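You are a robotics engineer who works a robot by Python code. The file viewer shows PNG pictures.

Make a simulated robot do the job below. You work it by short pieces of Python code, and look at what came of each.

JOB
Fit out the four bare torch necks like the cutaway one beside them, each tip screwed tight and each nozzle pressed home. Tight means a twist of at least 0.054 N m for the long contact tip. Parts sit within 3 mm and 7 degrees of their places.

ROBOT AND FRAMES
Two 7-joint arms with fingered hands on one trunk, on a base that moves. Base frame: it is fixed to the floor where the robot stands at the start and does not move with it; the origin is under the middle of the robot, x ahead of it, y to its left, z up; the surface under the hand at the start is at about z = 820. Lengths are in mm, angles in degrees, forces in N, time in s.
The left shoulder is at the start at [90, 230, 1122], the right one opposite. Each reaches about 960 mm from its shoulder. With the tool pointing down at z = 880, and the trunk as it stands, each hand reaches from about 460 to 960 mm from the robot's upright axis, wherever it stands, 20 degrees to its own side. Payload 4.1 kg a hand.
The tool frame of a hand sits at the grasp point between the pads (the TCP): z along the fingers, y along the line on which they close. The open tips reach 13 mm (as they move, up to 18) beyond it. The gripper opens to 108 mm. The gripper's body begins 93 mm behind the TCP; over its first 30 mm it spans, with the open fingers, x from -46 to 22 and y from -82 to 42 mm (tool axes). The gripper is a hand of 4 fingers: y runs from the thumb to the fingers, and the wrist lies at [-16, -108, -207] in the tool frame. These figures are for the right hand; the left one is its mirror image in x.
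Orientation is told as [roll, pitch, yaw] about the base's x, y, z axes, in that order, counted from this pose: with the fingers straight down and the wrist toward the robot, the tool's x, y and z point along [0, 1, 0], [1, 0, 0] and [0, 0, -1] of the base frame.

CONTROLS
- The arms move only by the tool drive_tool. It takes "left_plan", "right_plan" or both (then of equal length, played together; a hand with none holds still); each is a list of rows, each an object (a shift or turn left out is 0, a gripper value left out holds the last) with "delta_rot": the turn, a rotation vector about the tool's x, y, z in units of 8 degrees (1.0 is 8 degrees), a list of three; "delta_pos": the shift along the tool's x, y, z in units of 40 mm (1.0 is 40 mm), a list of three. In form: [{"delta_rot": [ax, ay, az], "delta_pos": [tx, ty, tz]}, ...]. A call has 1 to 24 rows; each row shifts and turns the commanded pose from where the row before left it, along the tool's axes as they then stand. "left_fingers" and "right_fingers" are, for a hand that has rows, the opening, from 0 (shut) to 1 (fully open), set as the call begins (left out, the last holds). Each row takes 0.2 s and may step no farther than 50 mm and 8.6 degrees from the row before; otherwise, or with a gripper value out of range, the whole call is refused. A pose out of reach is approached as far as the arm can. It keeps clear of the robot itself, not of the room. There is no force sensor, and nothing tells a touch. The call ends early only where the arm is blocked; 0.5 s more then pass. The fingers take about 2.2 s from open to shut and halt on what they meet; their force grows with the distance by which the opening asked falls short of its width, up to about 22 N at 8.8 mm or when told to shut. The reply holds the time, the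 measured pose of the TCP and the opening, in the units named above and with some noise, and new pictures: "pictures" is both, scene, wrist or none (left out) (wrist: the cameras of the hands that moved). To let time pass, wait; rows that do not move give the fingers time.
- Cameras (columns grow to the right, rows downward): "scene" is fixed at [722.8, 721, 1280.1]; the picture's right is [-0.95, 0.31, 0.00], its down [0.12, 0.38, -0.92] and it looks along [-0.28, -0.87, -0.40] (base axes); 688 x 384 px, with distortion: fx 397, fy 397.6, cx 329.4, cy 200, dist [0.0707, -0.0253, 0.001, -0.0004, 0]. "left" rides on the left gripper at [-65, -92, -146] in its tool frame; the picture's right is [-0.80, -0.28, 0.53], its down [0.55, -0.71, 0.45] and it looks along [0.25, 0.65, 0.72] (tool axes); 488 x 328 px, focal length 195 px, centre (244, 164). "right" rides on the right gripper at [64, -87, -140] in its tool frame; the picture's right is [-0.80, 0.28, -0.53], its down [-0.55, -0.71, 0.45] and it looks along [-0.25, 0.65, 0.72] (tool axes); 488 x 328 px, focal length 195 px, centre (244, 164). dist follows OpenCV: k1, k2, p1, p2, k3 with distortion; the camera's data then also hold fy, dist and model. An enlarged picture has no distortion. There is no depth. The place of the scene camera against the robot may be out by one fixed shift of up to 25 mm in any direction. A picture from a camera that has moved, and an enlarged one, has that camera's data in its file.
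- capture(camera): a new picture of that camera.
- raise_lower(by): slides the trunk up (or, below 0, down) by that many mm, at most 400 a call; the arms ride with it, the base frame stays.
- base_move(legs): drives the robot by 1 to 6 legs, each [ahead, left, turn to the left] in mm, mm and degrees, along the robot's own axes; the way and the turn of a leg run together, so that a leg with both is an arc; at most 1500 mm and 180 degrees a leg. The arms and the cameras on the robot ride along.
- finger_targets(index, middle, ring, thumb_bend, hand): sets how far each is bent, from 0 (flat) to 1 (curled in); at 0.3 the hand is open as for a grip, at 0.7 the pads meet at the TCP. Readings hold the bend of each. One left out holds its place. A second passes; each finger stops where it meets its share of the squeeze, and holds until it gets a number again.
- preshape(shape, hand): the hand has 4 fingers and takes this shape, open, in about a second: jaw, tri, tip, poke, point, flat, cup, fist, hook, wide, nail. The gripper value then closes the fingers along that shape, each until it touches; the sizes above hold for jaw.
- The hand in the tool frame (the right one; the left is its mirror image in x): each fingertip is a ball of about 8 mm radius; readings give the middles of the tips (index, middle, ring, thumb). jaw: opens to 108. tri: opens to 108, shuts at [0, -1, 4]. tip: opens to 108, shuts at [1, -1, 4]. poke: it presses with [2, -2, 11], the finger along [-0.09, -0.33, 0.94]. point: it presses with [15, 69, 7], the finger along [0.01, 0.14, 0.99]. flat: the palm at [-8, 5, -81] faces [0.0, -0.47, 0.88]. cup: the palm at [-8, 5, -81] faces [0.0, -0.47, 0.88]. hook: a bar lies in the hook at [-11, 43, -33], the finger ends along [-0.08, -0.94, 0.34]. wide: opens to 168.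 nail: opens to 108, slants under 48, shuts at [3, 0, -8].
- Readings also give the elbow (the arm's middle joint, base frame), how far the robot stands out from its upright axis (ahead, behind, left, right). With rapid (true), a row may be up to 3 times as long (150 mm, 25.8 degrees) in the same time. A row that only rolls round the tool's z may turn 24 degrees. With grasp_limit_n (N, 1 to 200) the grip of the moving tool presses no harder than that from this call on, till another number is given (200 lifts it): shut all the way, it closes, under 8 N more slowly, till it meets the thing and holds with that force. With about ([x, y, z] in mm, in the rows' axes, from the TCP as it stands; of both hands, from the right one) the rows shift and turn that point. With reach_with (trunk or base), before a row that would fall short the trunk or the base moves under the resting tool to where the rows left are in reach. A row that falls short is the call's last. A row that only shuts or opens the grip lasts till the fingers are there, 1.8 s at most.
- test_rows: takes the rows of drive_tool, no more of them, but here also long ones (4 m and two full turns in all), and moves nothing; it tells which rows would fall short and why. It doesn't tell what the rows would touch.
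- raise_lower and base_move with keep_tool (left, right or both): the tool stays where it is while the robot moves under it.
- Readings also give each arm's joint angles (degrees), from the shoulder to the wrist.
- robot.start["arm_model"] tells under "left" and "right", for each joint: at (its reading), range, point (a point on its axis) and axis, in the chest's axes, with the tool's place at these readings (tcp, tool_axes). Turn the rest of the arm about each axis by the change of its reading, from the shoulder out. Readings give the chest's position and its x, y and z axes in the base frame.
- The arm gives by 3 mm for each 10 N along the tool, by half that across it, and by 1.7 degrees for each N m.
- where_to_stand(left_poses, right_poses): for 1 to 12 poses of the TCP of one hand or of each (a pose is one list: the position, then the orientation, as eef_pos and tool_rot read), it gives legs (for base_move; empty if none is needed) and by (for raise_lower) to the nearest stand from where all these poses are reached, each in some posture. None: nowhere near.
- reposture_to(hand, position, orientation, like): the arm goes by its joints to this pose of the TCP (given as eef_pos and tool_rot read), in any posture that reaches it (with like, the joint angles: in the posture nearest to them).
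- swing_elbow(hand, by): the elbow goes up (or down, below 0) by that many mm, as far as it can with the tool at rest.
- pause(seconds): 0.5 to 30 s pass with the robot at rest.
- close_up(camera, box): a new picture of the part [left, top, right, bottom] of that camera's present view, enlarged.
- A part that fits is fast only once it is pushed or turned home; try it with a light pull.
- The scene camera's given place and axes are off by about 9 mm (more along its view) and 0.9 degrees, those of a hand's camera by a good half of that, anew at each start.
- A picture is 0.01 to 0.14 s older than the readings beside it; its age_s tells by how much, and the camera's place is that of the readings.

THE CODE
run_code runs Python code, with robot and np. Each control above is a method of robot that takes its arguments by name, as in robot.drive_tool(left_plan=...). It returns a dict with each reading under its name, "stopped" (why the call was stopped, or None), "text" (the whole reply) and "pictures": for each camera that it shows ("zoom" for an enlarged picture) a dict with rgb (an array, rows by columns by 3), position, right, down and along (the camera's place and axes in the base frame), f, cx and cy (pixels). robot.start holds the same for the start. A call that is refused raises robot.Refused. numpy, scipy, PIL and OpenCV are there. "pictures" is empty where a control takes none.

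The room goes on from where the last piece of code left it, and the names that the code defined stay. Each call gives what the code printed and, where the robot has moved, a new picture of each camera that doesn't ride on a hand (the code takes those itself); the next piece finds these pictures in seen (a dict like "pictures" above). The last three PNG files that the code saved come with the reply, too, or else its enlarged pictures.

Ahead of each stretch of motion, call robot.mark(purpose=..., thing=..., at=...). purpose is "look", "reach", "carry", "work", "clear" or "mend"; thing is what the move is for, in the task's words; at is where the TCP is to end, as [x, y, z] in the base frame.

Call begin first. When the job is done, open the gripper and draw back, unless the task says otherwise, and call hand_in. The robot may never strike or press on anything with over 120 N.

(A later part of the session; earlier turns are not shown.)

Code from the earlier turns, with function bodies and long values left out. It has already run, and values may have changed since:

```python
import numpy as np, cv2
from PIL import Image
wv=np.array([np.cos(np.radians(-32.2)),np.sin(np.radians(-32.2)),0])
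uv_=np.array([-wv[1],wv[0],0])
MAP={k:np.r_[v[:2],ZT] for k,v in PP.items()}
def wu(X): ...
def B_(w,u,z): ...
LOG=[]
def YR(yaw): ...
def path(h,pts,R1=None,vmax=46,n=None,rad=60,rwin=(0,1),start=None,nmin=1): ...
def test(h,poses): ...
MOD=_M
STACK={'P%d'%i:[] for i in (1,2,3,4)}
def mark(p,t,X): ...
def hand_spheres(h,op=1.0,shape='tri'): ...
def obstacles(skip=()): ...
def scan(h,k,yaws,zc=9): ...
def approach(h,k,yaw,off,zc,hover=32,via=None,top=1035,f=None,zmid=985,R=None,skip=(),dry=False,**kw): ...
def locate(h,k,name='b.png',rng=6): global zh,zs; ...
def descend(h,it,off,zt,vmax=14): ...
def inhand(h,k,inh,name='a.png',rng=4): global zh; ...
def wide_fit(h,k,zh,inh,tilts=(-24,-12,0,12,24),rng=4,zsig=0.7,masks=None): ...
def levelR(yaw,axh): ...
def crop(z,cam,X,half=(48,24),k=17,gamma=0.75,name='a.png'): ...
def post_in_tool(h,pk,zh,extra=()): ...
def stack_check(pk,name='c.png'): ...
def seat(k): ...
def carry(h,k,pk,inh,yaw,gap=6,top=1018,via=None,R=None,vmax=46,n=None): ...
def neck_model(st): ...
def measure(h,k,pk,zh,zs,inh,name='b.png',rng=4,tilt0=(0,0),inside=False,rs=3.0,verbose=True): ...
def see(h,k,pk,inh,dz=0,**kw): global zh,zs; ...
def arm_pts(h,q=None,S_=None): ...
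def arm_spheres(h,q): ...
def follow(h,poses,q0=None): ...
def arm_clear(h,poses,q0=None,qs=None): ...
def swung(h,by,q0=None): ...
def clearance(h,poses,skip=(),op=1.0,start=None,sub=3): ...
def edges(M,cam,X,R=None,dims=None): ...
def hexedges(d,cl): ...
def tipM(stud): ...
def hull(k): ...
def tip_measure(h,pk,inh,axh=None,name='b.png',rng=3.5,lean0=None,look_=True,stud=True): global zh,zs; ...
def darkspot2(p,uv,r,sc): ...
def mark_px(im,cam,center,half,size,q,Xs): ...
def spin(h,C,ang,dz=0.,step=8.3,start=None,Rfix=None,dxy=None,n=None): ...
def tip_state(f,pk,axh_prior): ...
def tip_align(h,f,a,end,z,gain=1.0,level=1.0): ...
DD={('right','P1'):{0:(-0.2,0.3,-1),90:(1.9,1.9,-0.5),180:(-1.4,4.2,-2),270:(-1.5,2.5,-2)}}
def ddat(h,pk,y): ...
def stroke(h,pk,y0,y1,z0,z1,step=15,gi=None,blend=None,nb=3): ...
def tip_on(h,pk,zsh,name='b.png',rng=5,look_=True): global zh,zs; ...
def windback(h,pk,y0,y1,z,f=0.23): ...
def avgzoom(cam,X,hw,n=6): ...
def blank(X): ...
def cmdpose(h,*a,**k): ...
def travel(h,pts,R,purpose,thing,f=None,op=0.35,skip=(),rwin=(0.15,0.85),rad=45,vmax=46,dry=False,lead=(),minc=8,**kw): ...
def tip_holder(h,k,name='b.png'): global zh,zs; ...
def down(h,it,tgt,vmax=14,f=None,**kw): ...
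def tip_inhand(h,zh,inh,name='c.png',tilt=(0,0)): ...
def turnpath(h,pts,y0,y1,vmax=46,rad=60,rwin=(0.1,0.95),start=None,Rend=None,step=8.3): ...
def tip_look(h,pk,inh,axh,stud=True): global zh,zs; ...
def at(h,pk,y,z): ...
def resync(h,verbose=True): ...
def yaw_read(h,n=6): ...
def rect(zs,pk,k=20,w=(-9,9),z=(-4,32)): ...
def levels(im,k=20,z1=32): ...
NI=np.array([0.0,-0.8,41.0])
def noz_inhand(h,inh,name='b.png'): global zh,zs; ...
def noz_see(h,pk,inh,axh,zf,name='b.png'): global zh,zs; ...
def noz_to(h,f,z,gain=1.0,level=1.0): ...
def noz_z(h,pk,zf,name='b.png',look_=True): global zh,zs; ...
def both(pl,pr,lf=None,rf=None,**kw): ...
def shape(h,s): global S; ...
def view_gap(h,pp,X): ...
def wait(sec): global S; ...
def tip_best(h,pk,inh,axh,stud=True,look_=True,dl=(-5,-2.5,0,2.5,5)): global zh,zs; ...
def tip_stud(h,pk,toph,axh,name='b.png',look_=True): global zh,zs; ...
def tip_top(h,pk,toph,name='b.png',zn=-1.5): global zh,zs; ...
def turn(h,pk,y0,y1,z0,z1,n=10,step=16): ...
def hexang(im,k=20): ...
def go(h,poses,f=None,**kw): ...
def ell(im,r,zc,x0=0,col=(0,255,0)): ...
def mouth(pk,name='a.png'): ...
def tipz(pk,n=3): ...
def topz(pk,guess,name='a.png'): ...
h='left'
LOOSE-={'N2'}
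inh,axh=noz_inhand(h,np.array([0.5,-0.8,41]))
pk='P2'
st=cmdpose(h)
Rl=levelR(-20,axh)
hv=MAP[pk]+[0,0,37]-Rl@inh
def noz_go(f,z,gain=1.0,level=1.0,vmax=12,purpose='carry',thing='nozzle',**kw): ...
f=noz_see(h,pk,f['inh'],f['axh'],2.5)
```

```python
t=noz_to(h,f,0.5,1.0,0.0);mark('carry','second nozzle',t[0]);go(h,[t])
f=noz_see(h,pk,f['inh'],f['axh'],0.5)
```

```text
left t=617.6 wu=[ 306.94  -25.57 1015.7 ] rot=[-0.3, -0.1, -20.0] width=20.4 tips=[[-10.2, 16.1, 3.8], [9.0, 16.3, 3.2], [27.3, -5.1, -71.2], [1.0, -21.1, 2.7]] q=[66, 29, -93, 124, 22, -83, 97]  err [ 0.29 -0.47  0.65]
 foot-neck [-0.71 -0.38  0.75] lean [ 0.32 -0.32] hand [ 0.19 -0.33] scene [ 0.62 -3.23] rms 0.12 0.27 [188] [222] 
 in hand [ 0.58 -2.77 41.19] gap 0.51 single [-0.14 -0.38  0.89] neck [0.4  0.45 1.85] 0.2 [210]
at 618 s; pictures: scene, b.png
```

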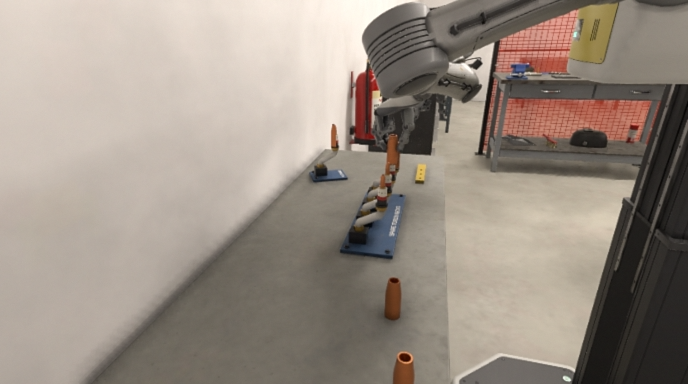

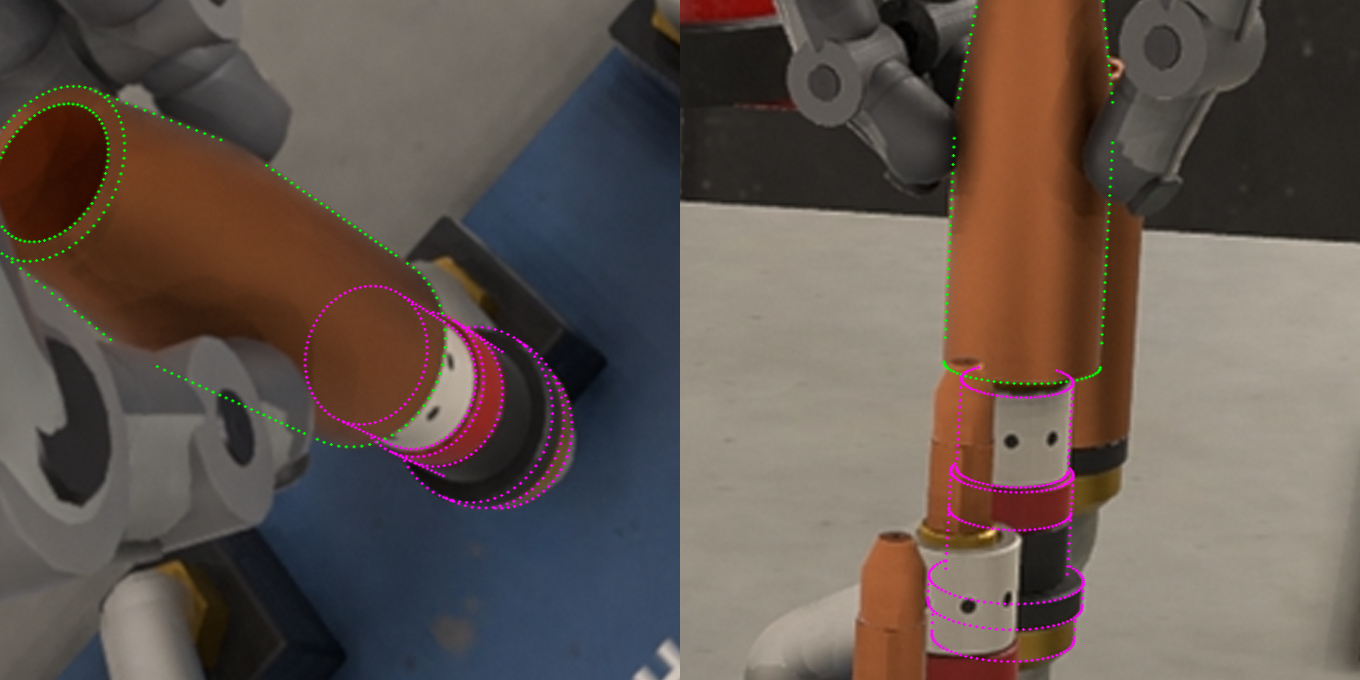

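```python
st=cmdpose(h);d=0.3*uv_
pp=[(st[0]+d+[0,0,-z],st[1]) for z in (3,7,12,16)]
mark('carry','second nozzle',pp[-1][0]);go(h,pp)
f=noz_see(h,pk,f['inh'],f['axh'],-15.5)
```

```text
left t=618.9 wu=[307.07 -25.97 999.5 ] rot=[-0.3, -0.1, -20.0] width=20.4 tips=[[-10.2, 16.1, 3.8], [9.0, 16.3, 3.2], [27.3, -5.1, -71.2], [1.0, -21.1, 2.7]] q=[65, 29, -95, 122, 20, -82, 98]  err [ 0.42 -1.16  0.45]
 foot-neck [ -1.53  -0.23 -15.92] lean [ 0.41 -0.34] hand [ 0.29 -0.35] scene [ 0.69 -3.06] rms 0.12 0.27 [187] [212] 
 in hand [ 0.51 -2.95 41.14] gap 0.3 single [ -1.18  -0.24 -15.78] neck [-0.75 -0.58  1.79] 0.19 [122]
at 619 s; pictures: scene, b.png
```

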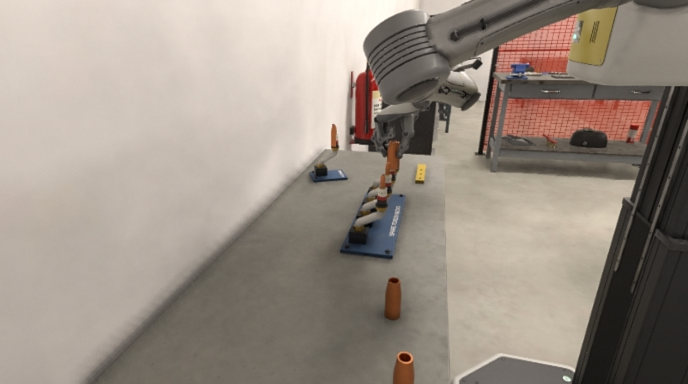

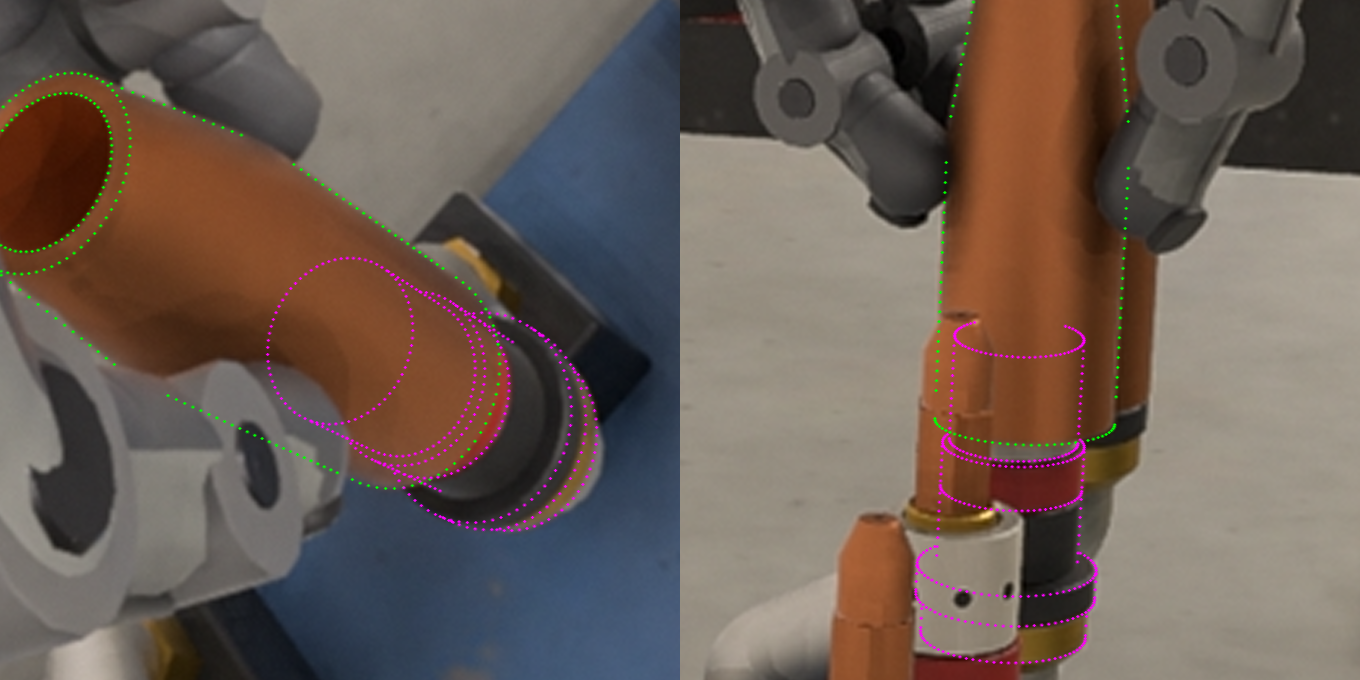

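```python
t=noz_to(h,f,-17.0,0.8,0.0);mark('carry','second nozzle',t[0]);go(h,[t])
f=noz_see(h,pk,f['inh'],f['axh'],-17)
```

```text
left t=619.3 wu=[308.63 -25.45 999.9 ] rot=[-0.3, -0.1, -20.0] width=20.4 tips=[[-10.2, 16.1, 3.8], [9.0, 16.3, 3.2], [27.3, -5.1, -71.2], [1.0, -21.1, 2.7]] q=[65, 29, -95, 122, 20, -82, 98]  err [ 0.77 -0.84  1.93]
 foot-neck [  0.28   0.1  -16.39] lean [ 0.54 -0.3 ] hand [ 0.36 -0.32] scene [ 0.84 -3.09] rms 0.12 0.28 [189] [210] 
 in hand [ 0.54 -2.93 41.17] gap 0.36 single [  0.68   0.09 -16.21] neck [ 0.86 -0.86  2.06] 0.19 [137]
at 619 s; pictures: scene, b.png
```

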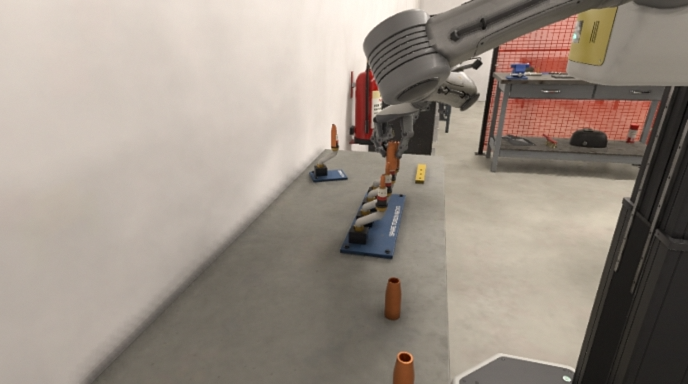

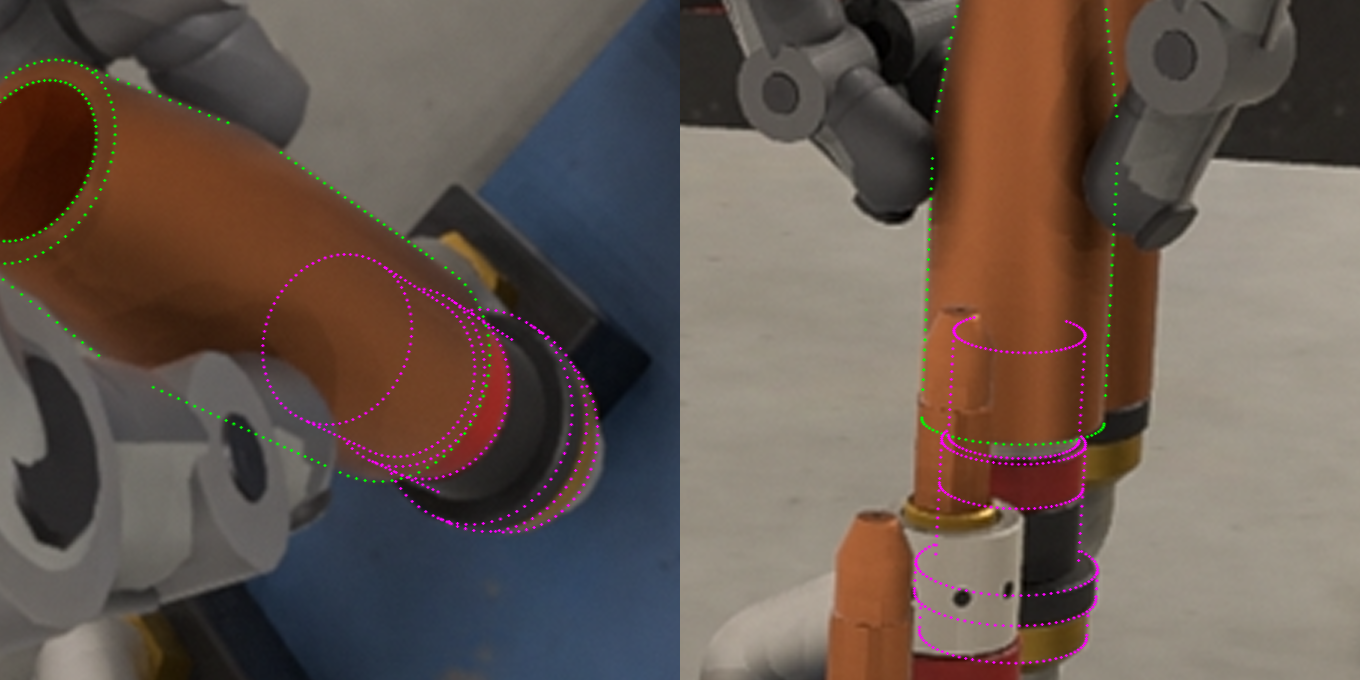

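```python
st=cmdpose(h)
pp=[(st[0]+[0,0,-z],st[1]) for z in (2.5,6,10)]
mark('carry','second nozzle',pp[-1][0]);go(h,pp)
f=noz_see(h,pk,f['inh'],f['axh'],-26)
```

```text
left t=620.3 wu=[308.77 -25.48 989.1 ] rot=[-0.3, -0.1, -20.0] width=20.9 tips=[[-10.2, 16.1, 3.8], [9.0, 16.3, 3.2], [27.3, -5.1, -71.2], [1.3, -19.7, 3.4]] q=[64, 28, -95, 121, 19, -81, 98]  err [ 0.91 -0.87  1.13]
 foot-neck [ -0.41  -0.2  -24.06] lean [1.98 0.26] hand [1.79 0.24] scene [ 2.25 -2.24] rms 0.12 0.27 [185] [201] 
 in hand [-0.28 -3.94 40.51] gap 1.87 single [  1.48  -0.14 -23.85] neck [-0.77 -0.75  2.41] 0.18 [86]
at 620 s; pictures: scene, b.png
```

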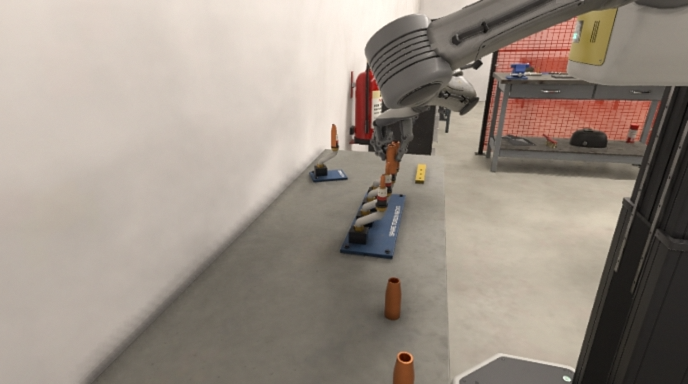

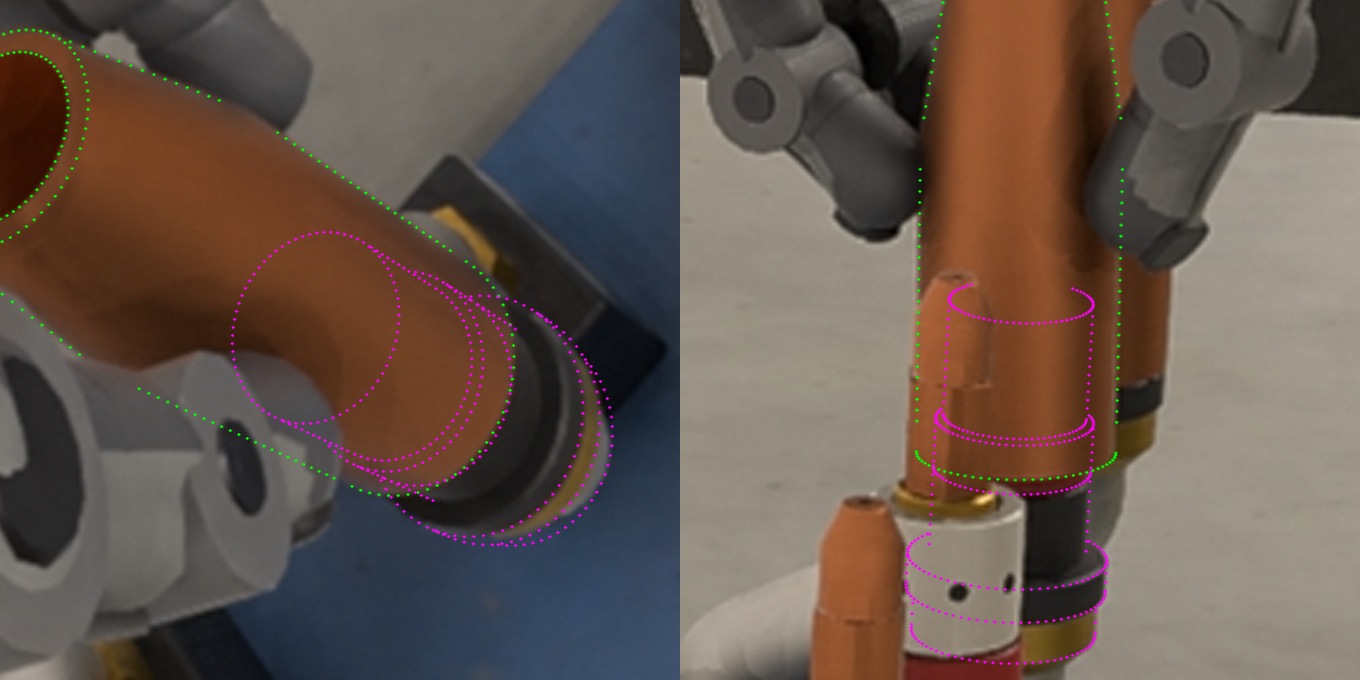

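```python
st=cmdpose(h);t=noz_to(h,f,-30,0.0,0.7);d=t[0]-st[0];print(wu(d))
pp=[(st[0]+np.r_[d[:2],-1.0],t[1]),(st[0]+np.r_[d[:2],d[2]*0.6],t[1]),t]
mark('carry','second nozzle',t[0]);go(h,pp)
f=noz_see(h,pk,f['inh'],f['axh'],-30)
```

```text
[-0.98 -0.13 -5.87]
left t=621.2 wu=[308.16 -24.33 986.6 ] rot=[0.3, -1.6, -20.1] width=20.6 tips=[[-10.2, 16.1, 3.8], [9.0, 16.3, 3.2], [27.3, -5.1, -71.2], [0.9, -21.1, 2.7]] q=[64, 28, -96, 121, 17, -81, 98]  err [1.28 0.41 4.5 ]
 foot-neck [ -0.4   -0.62 -28.98] lean [1.01 1.26] hand [0.92 1.25] scene [ 1.23 -0.86] rms 0.11 0.29 [178] [195] 
 in hand [-1.09 -4.2  40.25] gap 0.16 single [ -0.22  -0.64 -28.8 ] neck [-0.14  0.52  2.16] 0.16 [94]
at 621 s; pictures: scene, b.png
```

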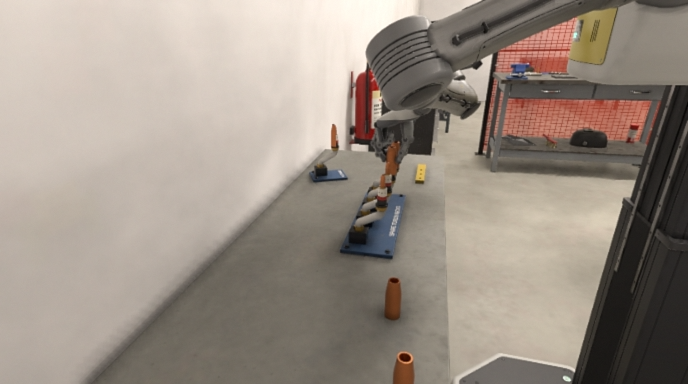

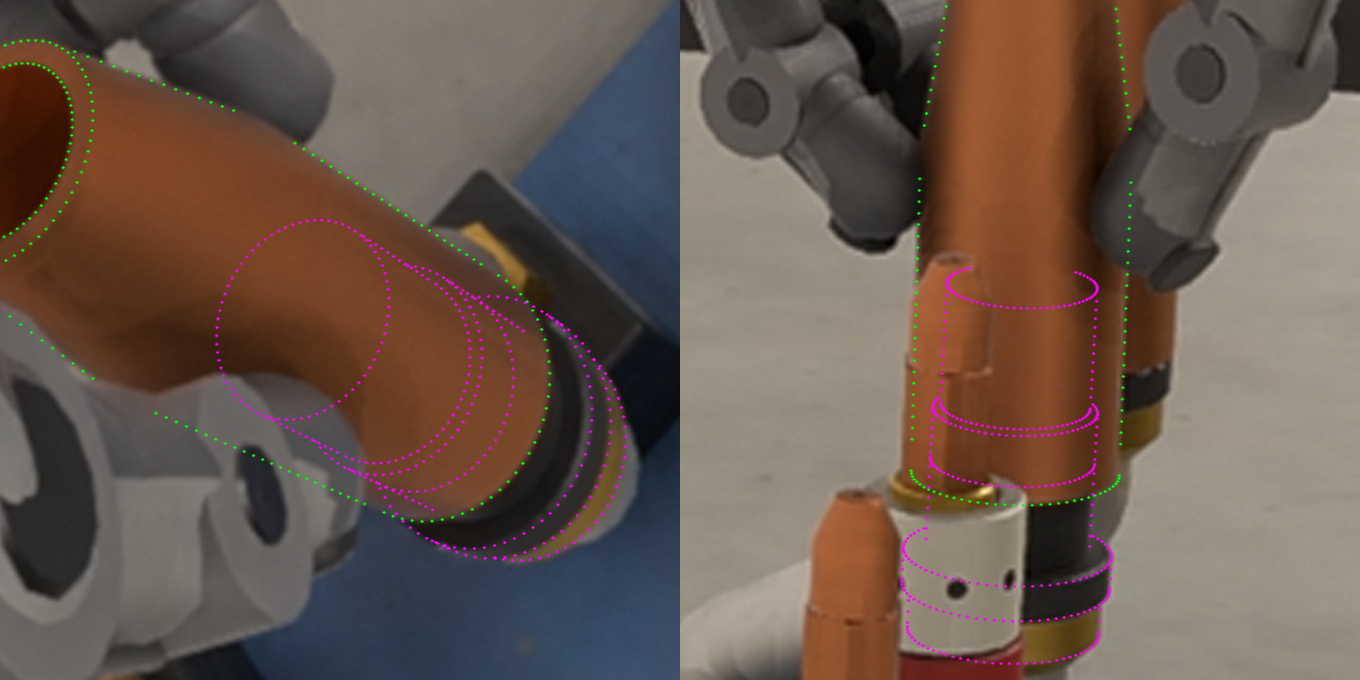

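```python
for i in range(130,140):
    L=LOG[i];r=L[2]
    print(i,r['time_s'],np.round(wu(np.array(r['right_eef_pos'])),1),r['right_grip_width'],{k:(np.round(wu(v[-1][0]),1) if isinstance(v,list) and len(v) and isinstance(v[-1],tuple) else None) for k,v in L[0].items()} if isinstance(L[0],dict) else type(L[0]), str(L[1])[:150])
z=avgzoom('scene',MAP[pk]+[0,0,-10],(52,29.5),n=6)
Image.fromarray(rect(z,pk,k=9,w=(-40,40),z=(-60,48))).save('a.png')
zh=avgzoom(h,MAP[pk]+[0,0,-15],(84,56),n=4);Image.fromarray(cv2.resize(np.clip((zh['rgb']/255.)**0.7*255,0,255).astype(np.uint8),None,fx=2,fy=2,interpolation=cv2.INTER_CUBIC)).save('b.png')
print(MOD['N']['dims'],MOD['R']['dims'],MOD['K']['dims'],MOD['W']['dims'])
```

```text
130 341.9 [ 310.1 -114.9 1048.1] 18.2 {'right_plan': None} {}
131 343.4 [ 309.5 -113.7 1013.9] 18.2 {'right_plan': None} {}
132 345.1 [ 308.7 -113.1  999.1] 18.9 {'right_plan': None} {}
133 346.5 [ 308.8 -114.   986.8] 18.9 {'right_plan': None} {}
134 348.4 [ 309.4 -114.8  975. ] 16.5 {'right_plan': None, 'right_fingers': None} {'grasp_limit_n': 16}
135 349.5 [ 310.3 -113.4  969.6] 15.7 {'right_plan': None, 'right_fingers': None} {'grasp_limit_n': 200}
136 350.9 [ 310.  -115.4  971.9] 17.9 {'right_plan': None, 'right_fingers': None} {'grasp_limit_n': 3}
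137 355.1 [527.4 -41.3 862. ] 42.9 {'right_plan': None, 'right_fingers': None} {'grasp_limit_n': 10}
138 357.0 [530.7 -38.3 834.7] 29.5 {'right_plan': None, 'right_fingers': None} {}
139 357.5 [530.  -39.9 833. ] 29.5 {'right_plan': None} {}
{'ro': 13.92, 'rt': 10.0, 'ri': 7.9, 'hc': 45.5, 'h': 72.0} {'ro': 11.0, 'ri': 8.27, 'h': 7.0, 'e': 0.0} {'rf': 14.0, 'ro': 11.0, 'ri': 8.22, 'hf': 4.95, 'h': 17.05, 'e': 0.06} {'ro': 9.98, 'ri': 6.77, 'h': 16.95, 'e': 0.0}
at 621 s; pictures: a.png, b.png
```

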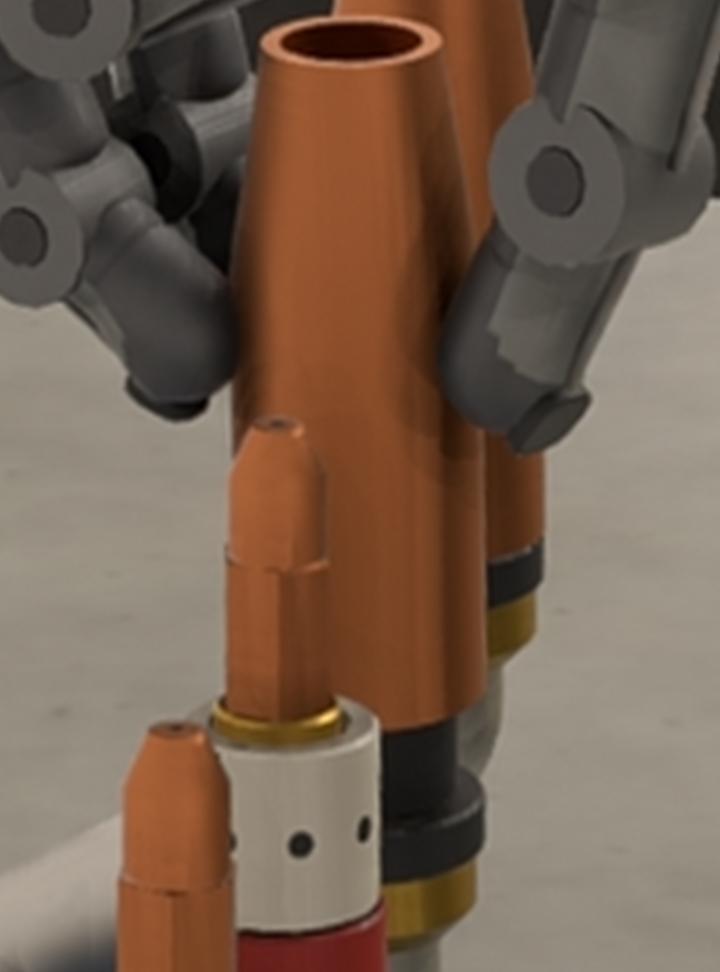

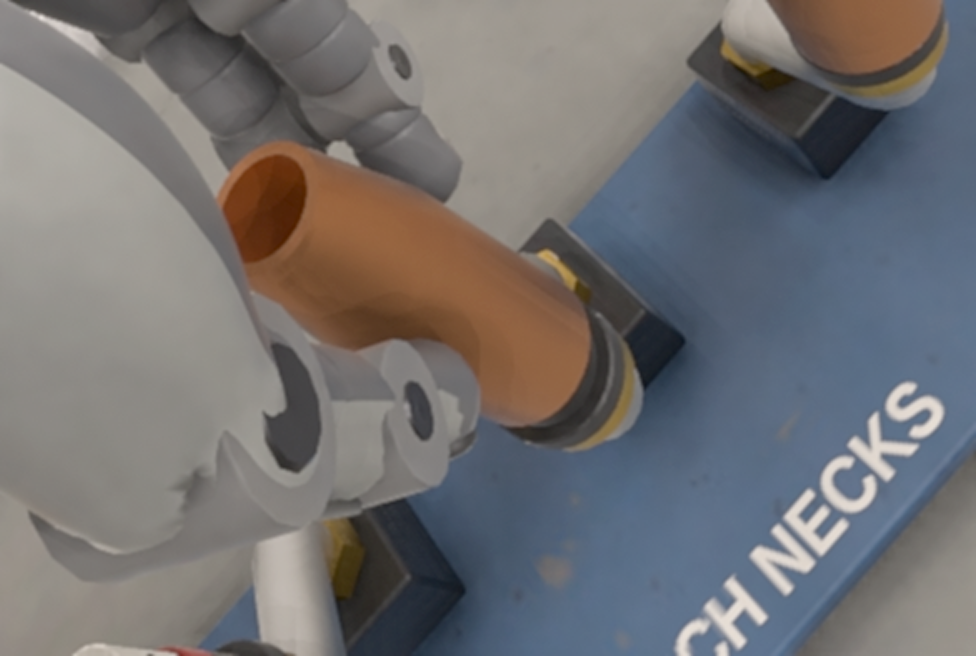

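```python
st=cmdpose(h);t=noz_to(h,f,f['off'][2],0.7,0.7);print(wu(t[0]-st[0]))
pp=[(t[0]+[0,0,1.0],t[1]),(t[0]+[0,0,0.5],t[1])]+[(t[0]+[0,0,-z],t[1]) for z in (1.5,4,6.5,9)]
mark('work','press the second nozzle home',pp[-1][0]);go(h,pp,f=0,grasp_limit_n=16)
f=noz_see(h,pk,f['inh'],f['axh'],-36)
```

```text
[-0.22 -0.19  0.03]
left t=622.9 wu=[305.08 -25.44 980.3 ] rot=[1.2, -2.3, -20.1] width=19.4 tips=[[-10.1, 15.6, 4.9], [10.3, 14.7, 4.1], [27.0, -4.2, -70.1], [1.0, -19.4, 2.3]] q=[63, 27, -97, 120, 15, -82, 98]  err [-1.58 -0.51  7.17]
 foot-neck [  0.01  -3.52 -34.97] lean [-1.37  0.32] hand [-1.44  0.31] scene [-0.91 -4.33] rms 0.16 0.27 [147] [185] 
 in hand [-1.74 -2.21 39.61] gap 2.55 single [ -2.6   -3.68 -34.72] neck [3.01 0.34 3.37] 0.15 [45]
at 623 s; pictures: scene, b.png
```

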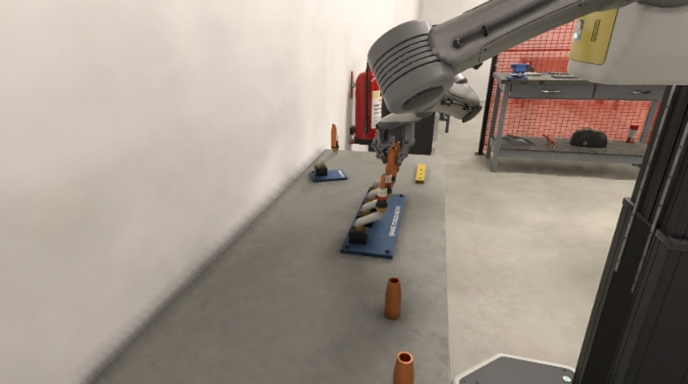

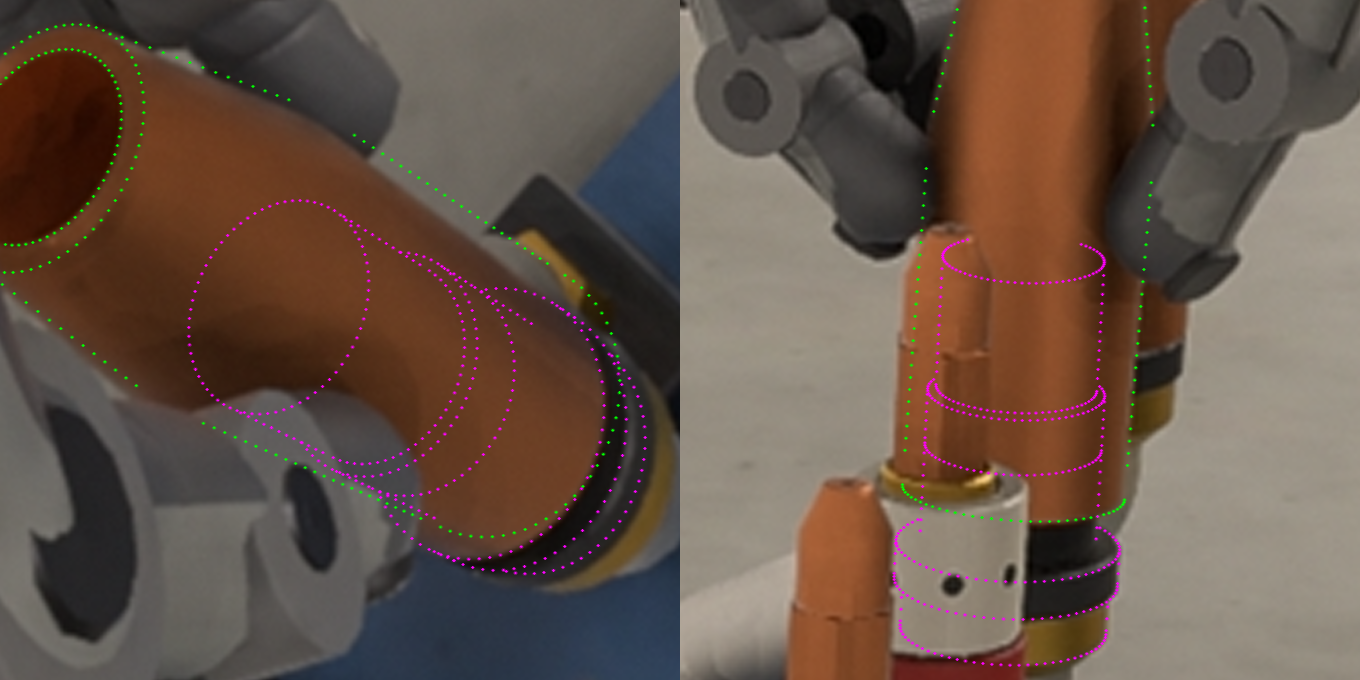

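```python
print(noz_z(h,pk,-34,look_=False))
st=cmdpose(h);d=0.9*wv
pp=[st]+[(st[0]+d*min(1,z/4)+[0,0,-z],st[1]) for z in (2,4,6,8)]
mark('work','press the second nozzle home',pp[-1][0]);go(h,pp,f=0,grasp_limit_n=200)
print(noz_z(h,pk,-39))
```

```text
foot-neck [ -0.31  -0.   -33.36] lean w -0.9 [183] 0.42
-33.355316987420906
left t=624.4 wu=[307.6  -24.56 972.9 ] rot=[1.2, -2.2, -20.1] width=18.9 tips=[[-9.7, 14.3, 4.7], [10.1, 14.5, 2.0], [27.0, -4.2, -70.1], [0.5, -18.5, 3.4]] q=[62, 27, -98, 119, 15, -81, 98]  err [0.04 0.37 7.77]
 foot-neck [ -0.37   0.   -39.98] lean w 0.54 [179] 0.26
-39.9774798835175
at 624 s; pictures: scene, b.png
```

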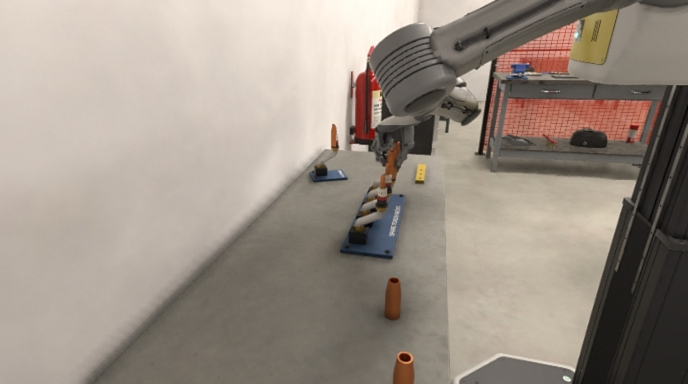

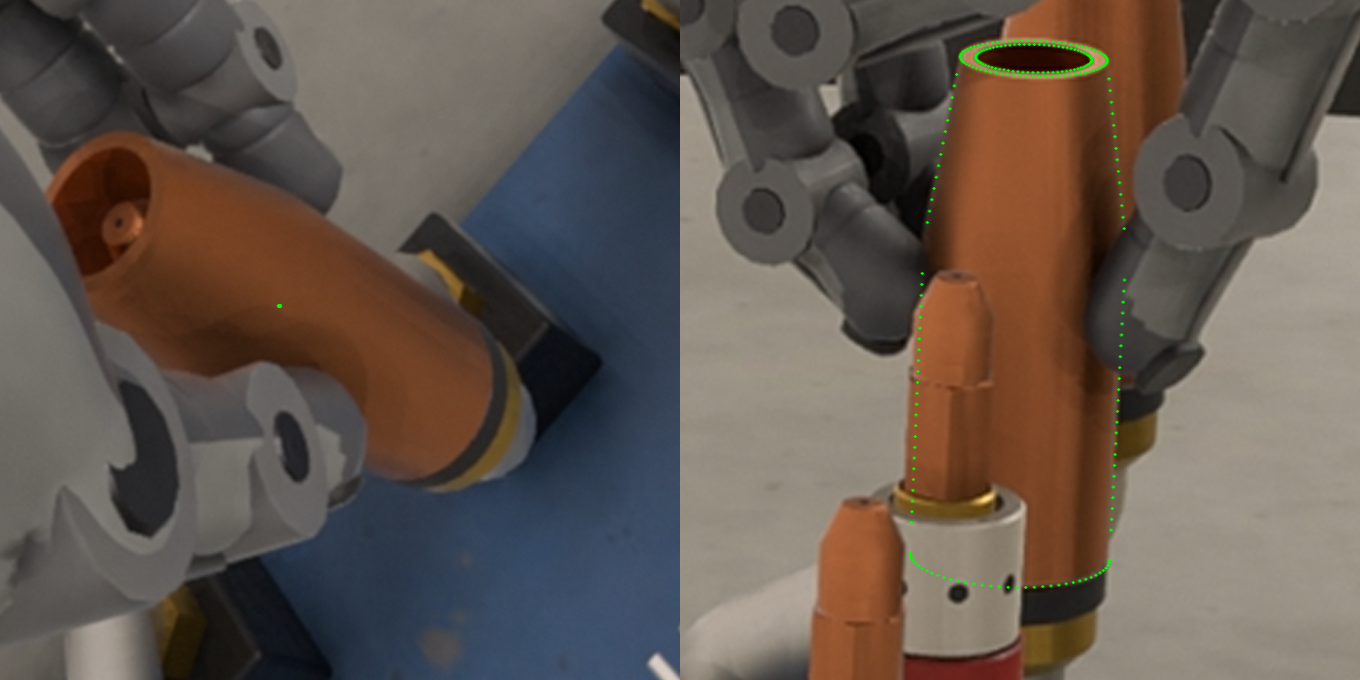

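```python
st=cmdpose(h)
pp=[(st[0]-0.4*wv+[0,0,4],st[1]),(st[0]-0.9*wv+[0,0,7],st[1]),(st[0]-0.9*wv+[0,0,7],st[1]),(st[0]-0.9*wv+[0,0,9],st[1]),(st[0]-0.9*wv+[0,0,10.5],st[1])]
mark('work','try the second nozzle with a light pull',pp[-1][0]);go(h,pp,f=0,grasp_limit_n=3)
print(noz_z(h,pk,-39))
```

```text
left t=625.9 wu=[307.64 -24.07 976.3 ] rot=[1.4, -1.9, -20.1] width=19.7 tips=[[-10.5, 16.9, 5.2], [9.9, 16.0, 3.4], [27.0, -5.7, -67.2], [0.8, -20.5, 3.7]] q=[63, 27, -98, 120, 15, -82, 99]  err [0.98 0.87 0.67]
 foot-neck [ -0.41  -0.   -39.96] lean w 0.53 [183] 0.25
-39.95794978637855
at 626 s; pictures: scene, b.png
```

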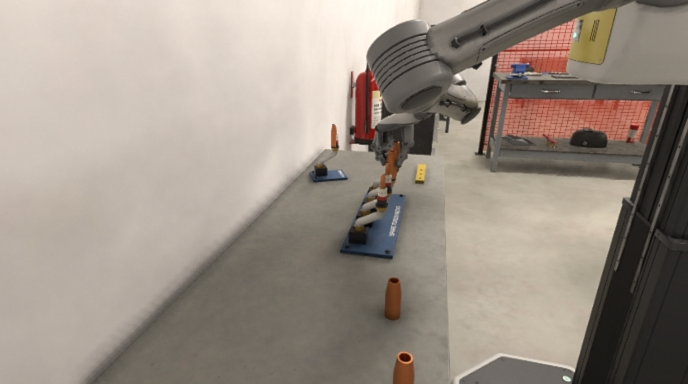

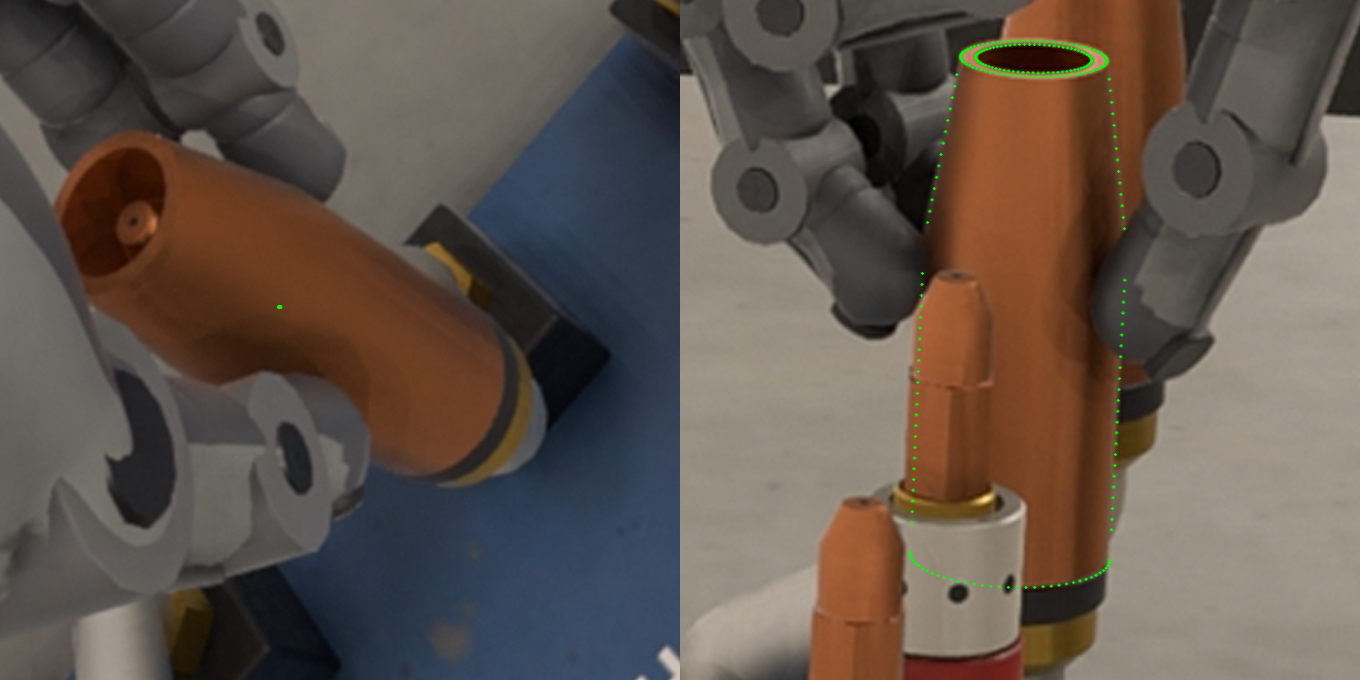

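```python
STACK['P2'].append('N');st=cmdpose(h)
for yaw in (-20,-35,0):
    Rn=YR(yaw);hvN=MAP['N3']-Rn@NI+[0,0,60]
    pp=[st]+path(h,[st[0]+[0,0,85],B_(300,230,1055),B_(255,380,990),hvN],Rn,rad=50,start=st,rwin=(0.15,1))
    dn=[(hvN+[0,0,-z],Rn) for z in (30,60)]
    print(yaw,len(pp),test(h,pp+dn).split('\n')[0][:200],clearance(h,pp+dn,skip=('P2','N3'),op=0.45,start=st)[:4],np.round(follow(h,pp+dn)[-1]),np.round(np.max(follow(h,pp+dn),0)))
```

```text
-20 16 every row is in reach [('P4', (39.8, 0)), ('P3', (42.0, 0)), ('P2n', (44.2, 34)), ('P1', (50.7, 5))] [ 25.  79. -86. 112. -21. -26.  97.] [ 69.  90. -86. 142.  24. -26.  99.]
-35 16 every row is in reach [('P4', (39.5, 0)), ('P3', (41.9, 0)), ('P2n', (44.2, 34)), ('P1', (50.7, 5))] [ 22.  79. -82. 109. -16. -13.  80.] [ 69.  91. -82. 141.  24. -13.  99.]
0 16 every row is in reach [('P4', (40.1, 0)), ('P3', (42.3, 0)), ('P2n', (44.2, 34)), ('P1', (50.7, 5))] [ 30.  76. -94. 117. -17. -45. 112.] [ 69.  87. -92. 143.  24. -45. 112.]
at 626 s; pictures: scene
```

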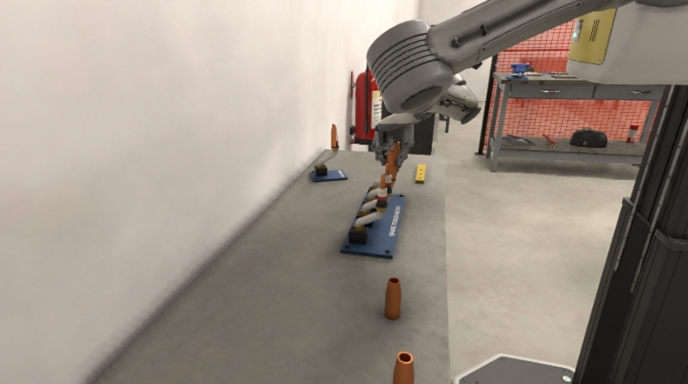

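```python
Rn=YR(-20);hvN=MAP['N3']-Rn@NI+[0,0,60]
pts=[st[0]+[0,0,80],B_(350,190,1048),B_(262,380,975),hvN]
pp=[st]+path(h,pts,Rn,rad=45,start=st,rwin=(0.15,1))
print(np.round(np.max(follow(h,pp),0)),[ (np.round(wu(p[0]-st[0]))).tolist() for p in pp[:6]])
ok=travel(h,pts,Rn,'reach','third nozzle',f=0.44,op=0.45,skip=('P2','N3'),lead=[st],rad=45,rwin=(0.15,1))
it=locate(h,'N3');print(it)
```

```text
[ 68.  88. -89. 136.  23. -28.  99.] [[0.0, 0.0, 0.0], [0.0, 0.0, 14.0], [0.0, 1.0, 46.0], [6.0, 28.0, 77.0], [14.0, 71.0, 77.0], [23.0, 114.0, 76.0]]
rows 16 clear [('P4', (32.1, 34)), ('P3', (35.2, 34)), ('P2n', (44.2, 34)), ('P1', (50.7, 5))] every row is in reach
left t=630.7 wu=[251.26 397.06 924.8 ] rot=[0.3, -0.1, -19.9] width=45.3 tips=[[-10.2, 31.7, 4.9], [8.5, 32.0, 4.9], [27.3, -7.4, -59.3], [3.3, -32.0, 2.7]] q=[30, 86, -88, 122, -13, -29, 92]  err [1.56 2.63 2.47]
part in tool [ -3.61  -1.01 102.04] on plane [ -3.09  -0.29 103.99] rms 0.13 [239] vs map [ 1.39 -0.85  1.95]
[ -3.4   -0.72 102.82]
at 631 s; pictures: scene, b.png
```

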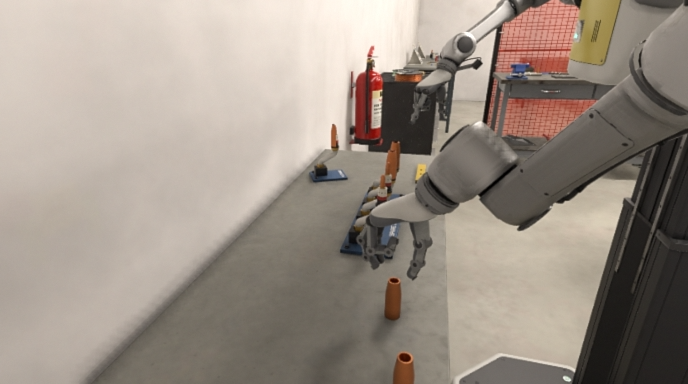

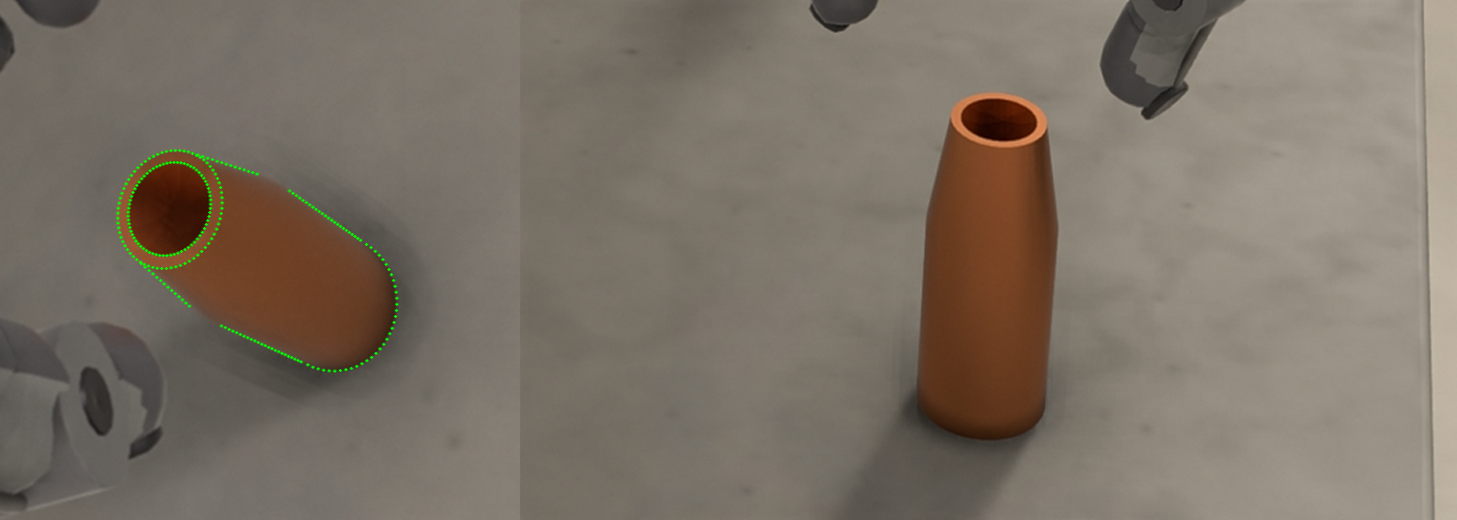

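```python
NI=np.array([0,-1.8,41.])
Pc,Rc=cmdpose(h);tg=Pc+Rc@(it-NI)
pp=path(h,[tg],Rc,vmax=18,start=(Pc,Rc));print(clearance(h,pp,skip=('N3',),op=0.45,start=(Pc,Rc)))
mark('reach','third nozzle',tg)
down(h,it,NI,vmax=18,f=0.42)
it=locate(h,'N3');print(it)
```

```text
[('N4', (122.7, 41)), ('arm:N3', (149.4, 0)), ('arm:N4', (150.6, 0)), ('P4n', (194.5, 7)), ('P4', (195.4, 7))]
left t=632.6 wu=[250.06 391.46 862.2 ] rot=[0.3, -0.1, -19.9] width=42.9 tips=[[-9.5, 30.0, 5.0], [9.3, 31.1, 4.7], [27.3, -7.4, -59.3], [3.4, -30.8, 3.0]] q=[24, 78, -86, 113, -20, -27, 96]  err [0.51 0.6  1.69]
part in tool [ 0.92 -3.08 39.17] on plane [ 1.93 -1.79 41.82] rms 0.11 [195] vs map [ 0.68 -1.98  2.64]
[ 1.33 -2.56 40.23]
at 633 s; pictures: scene, b.png
```

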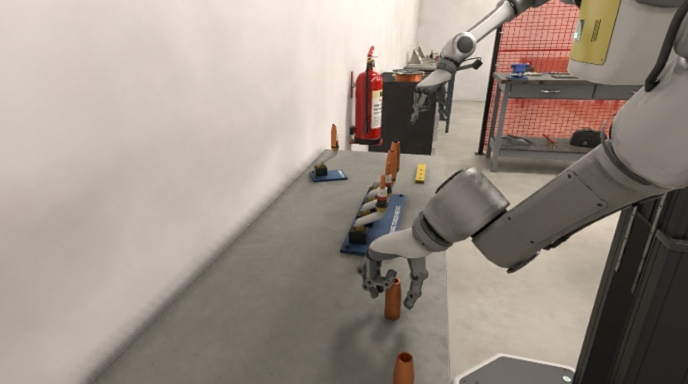

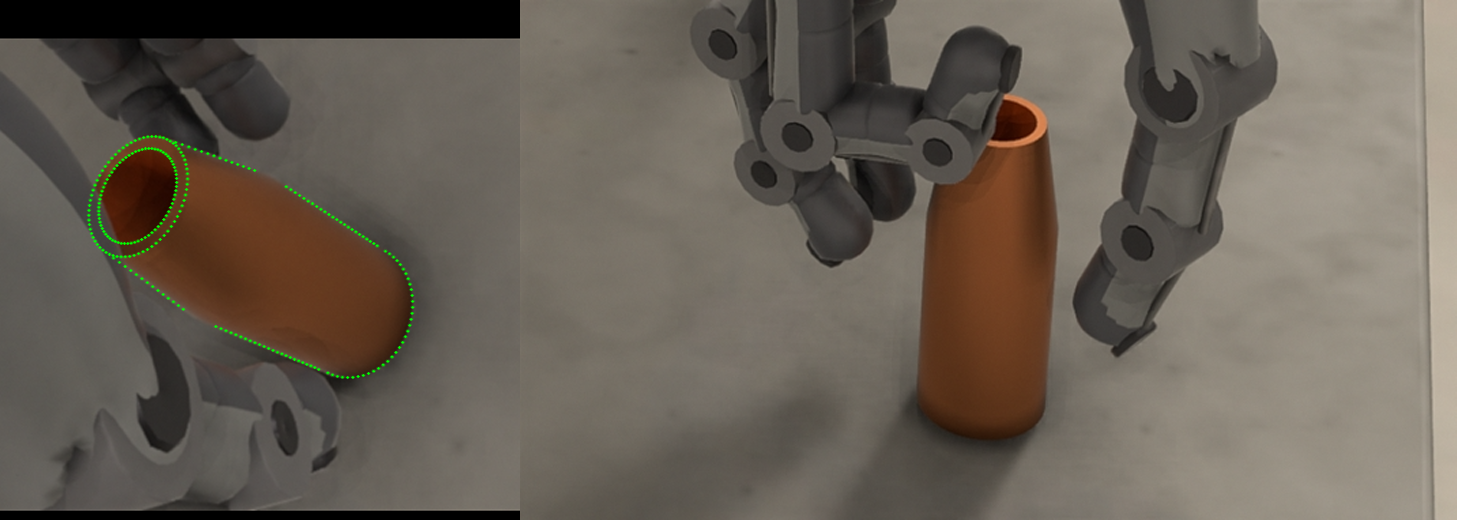

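```python
st=cmdpose(h)
go(h,[st],f=0,grasp_limit_n=8)
mark('carry','third nozzle',st[0]+[0,0,30])
go(h,[(st[0]+[0,0,z],st[1]) for z in (5,16,30)])
LOOSE-={'N3'}
inh,axh=noz_inhand(h,np.array([0.5,-3,40.3]))
```

```text
left t=633.9 wu=[250.03 391.32 862.3 ] rot=[0.3, -0.1, -19.9] width=18.3 tips=[[-9.9, 14.8, 5.8], [9.6, 15.5, 3.9], [26.8, -6.5, -60.7], [1.4, -21.6, 2.4]] q=[24, 78, -86, 113, -20, -27, 96]  err [0.48 0.46 1.79]
left t=635.0 wu=[250.92 392.35 891.9 ] rot=[0.3, -0.1, -19.9] width=16.7 tips=[[-9.9, 14.8, 5.8], [9.6, 15.5, 3.9], [26.4, -5.0, -69.2], [1.5, -20.6, 2.7]] q=[28, 82, -88, 118, -17, -29, 95]  err [1.37 1.49 1.39]
 in hand [ 2.45 -3.51 39.53] lean in hand [-1.76  0.38] lean (w,u) [-0.32 -2.01] scene [-0.29 -2.18] [177] [171] 0.08 0.09
at 635 s; pictures: scene, b.png
```

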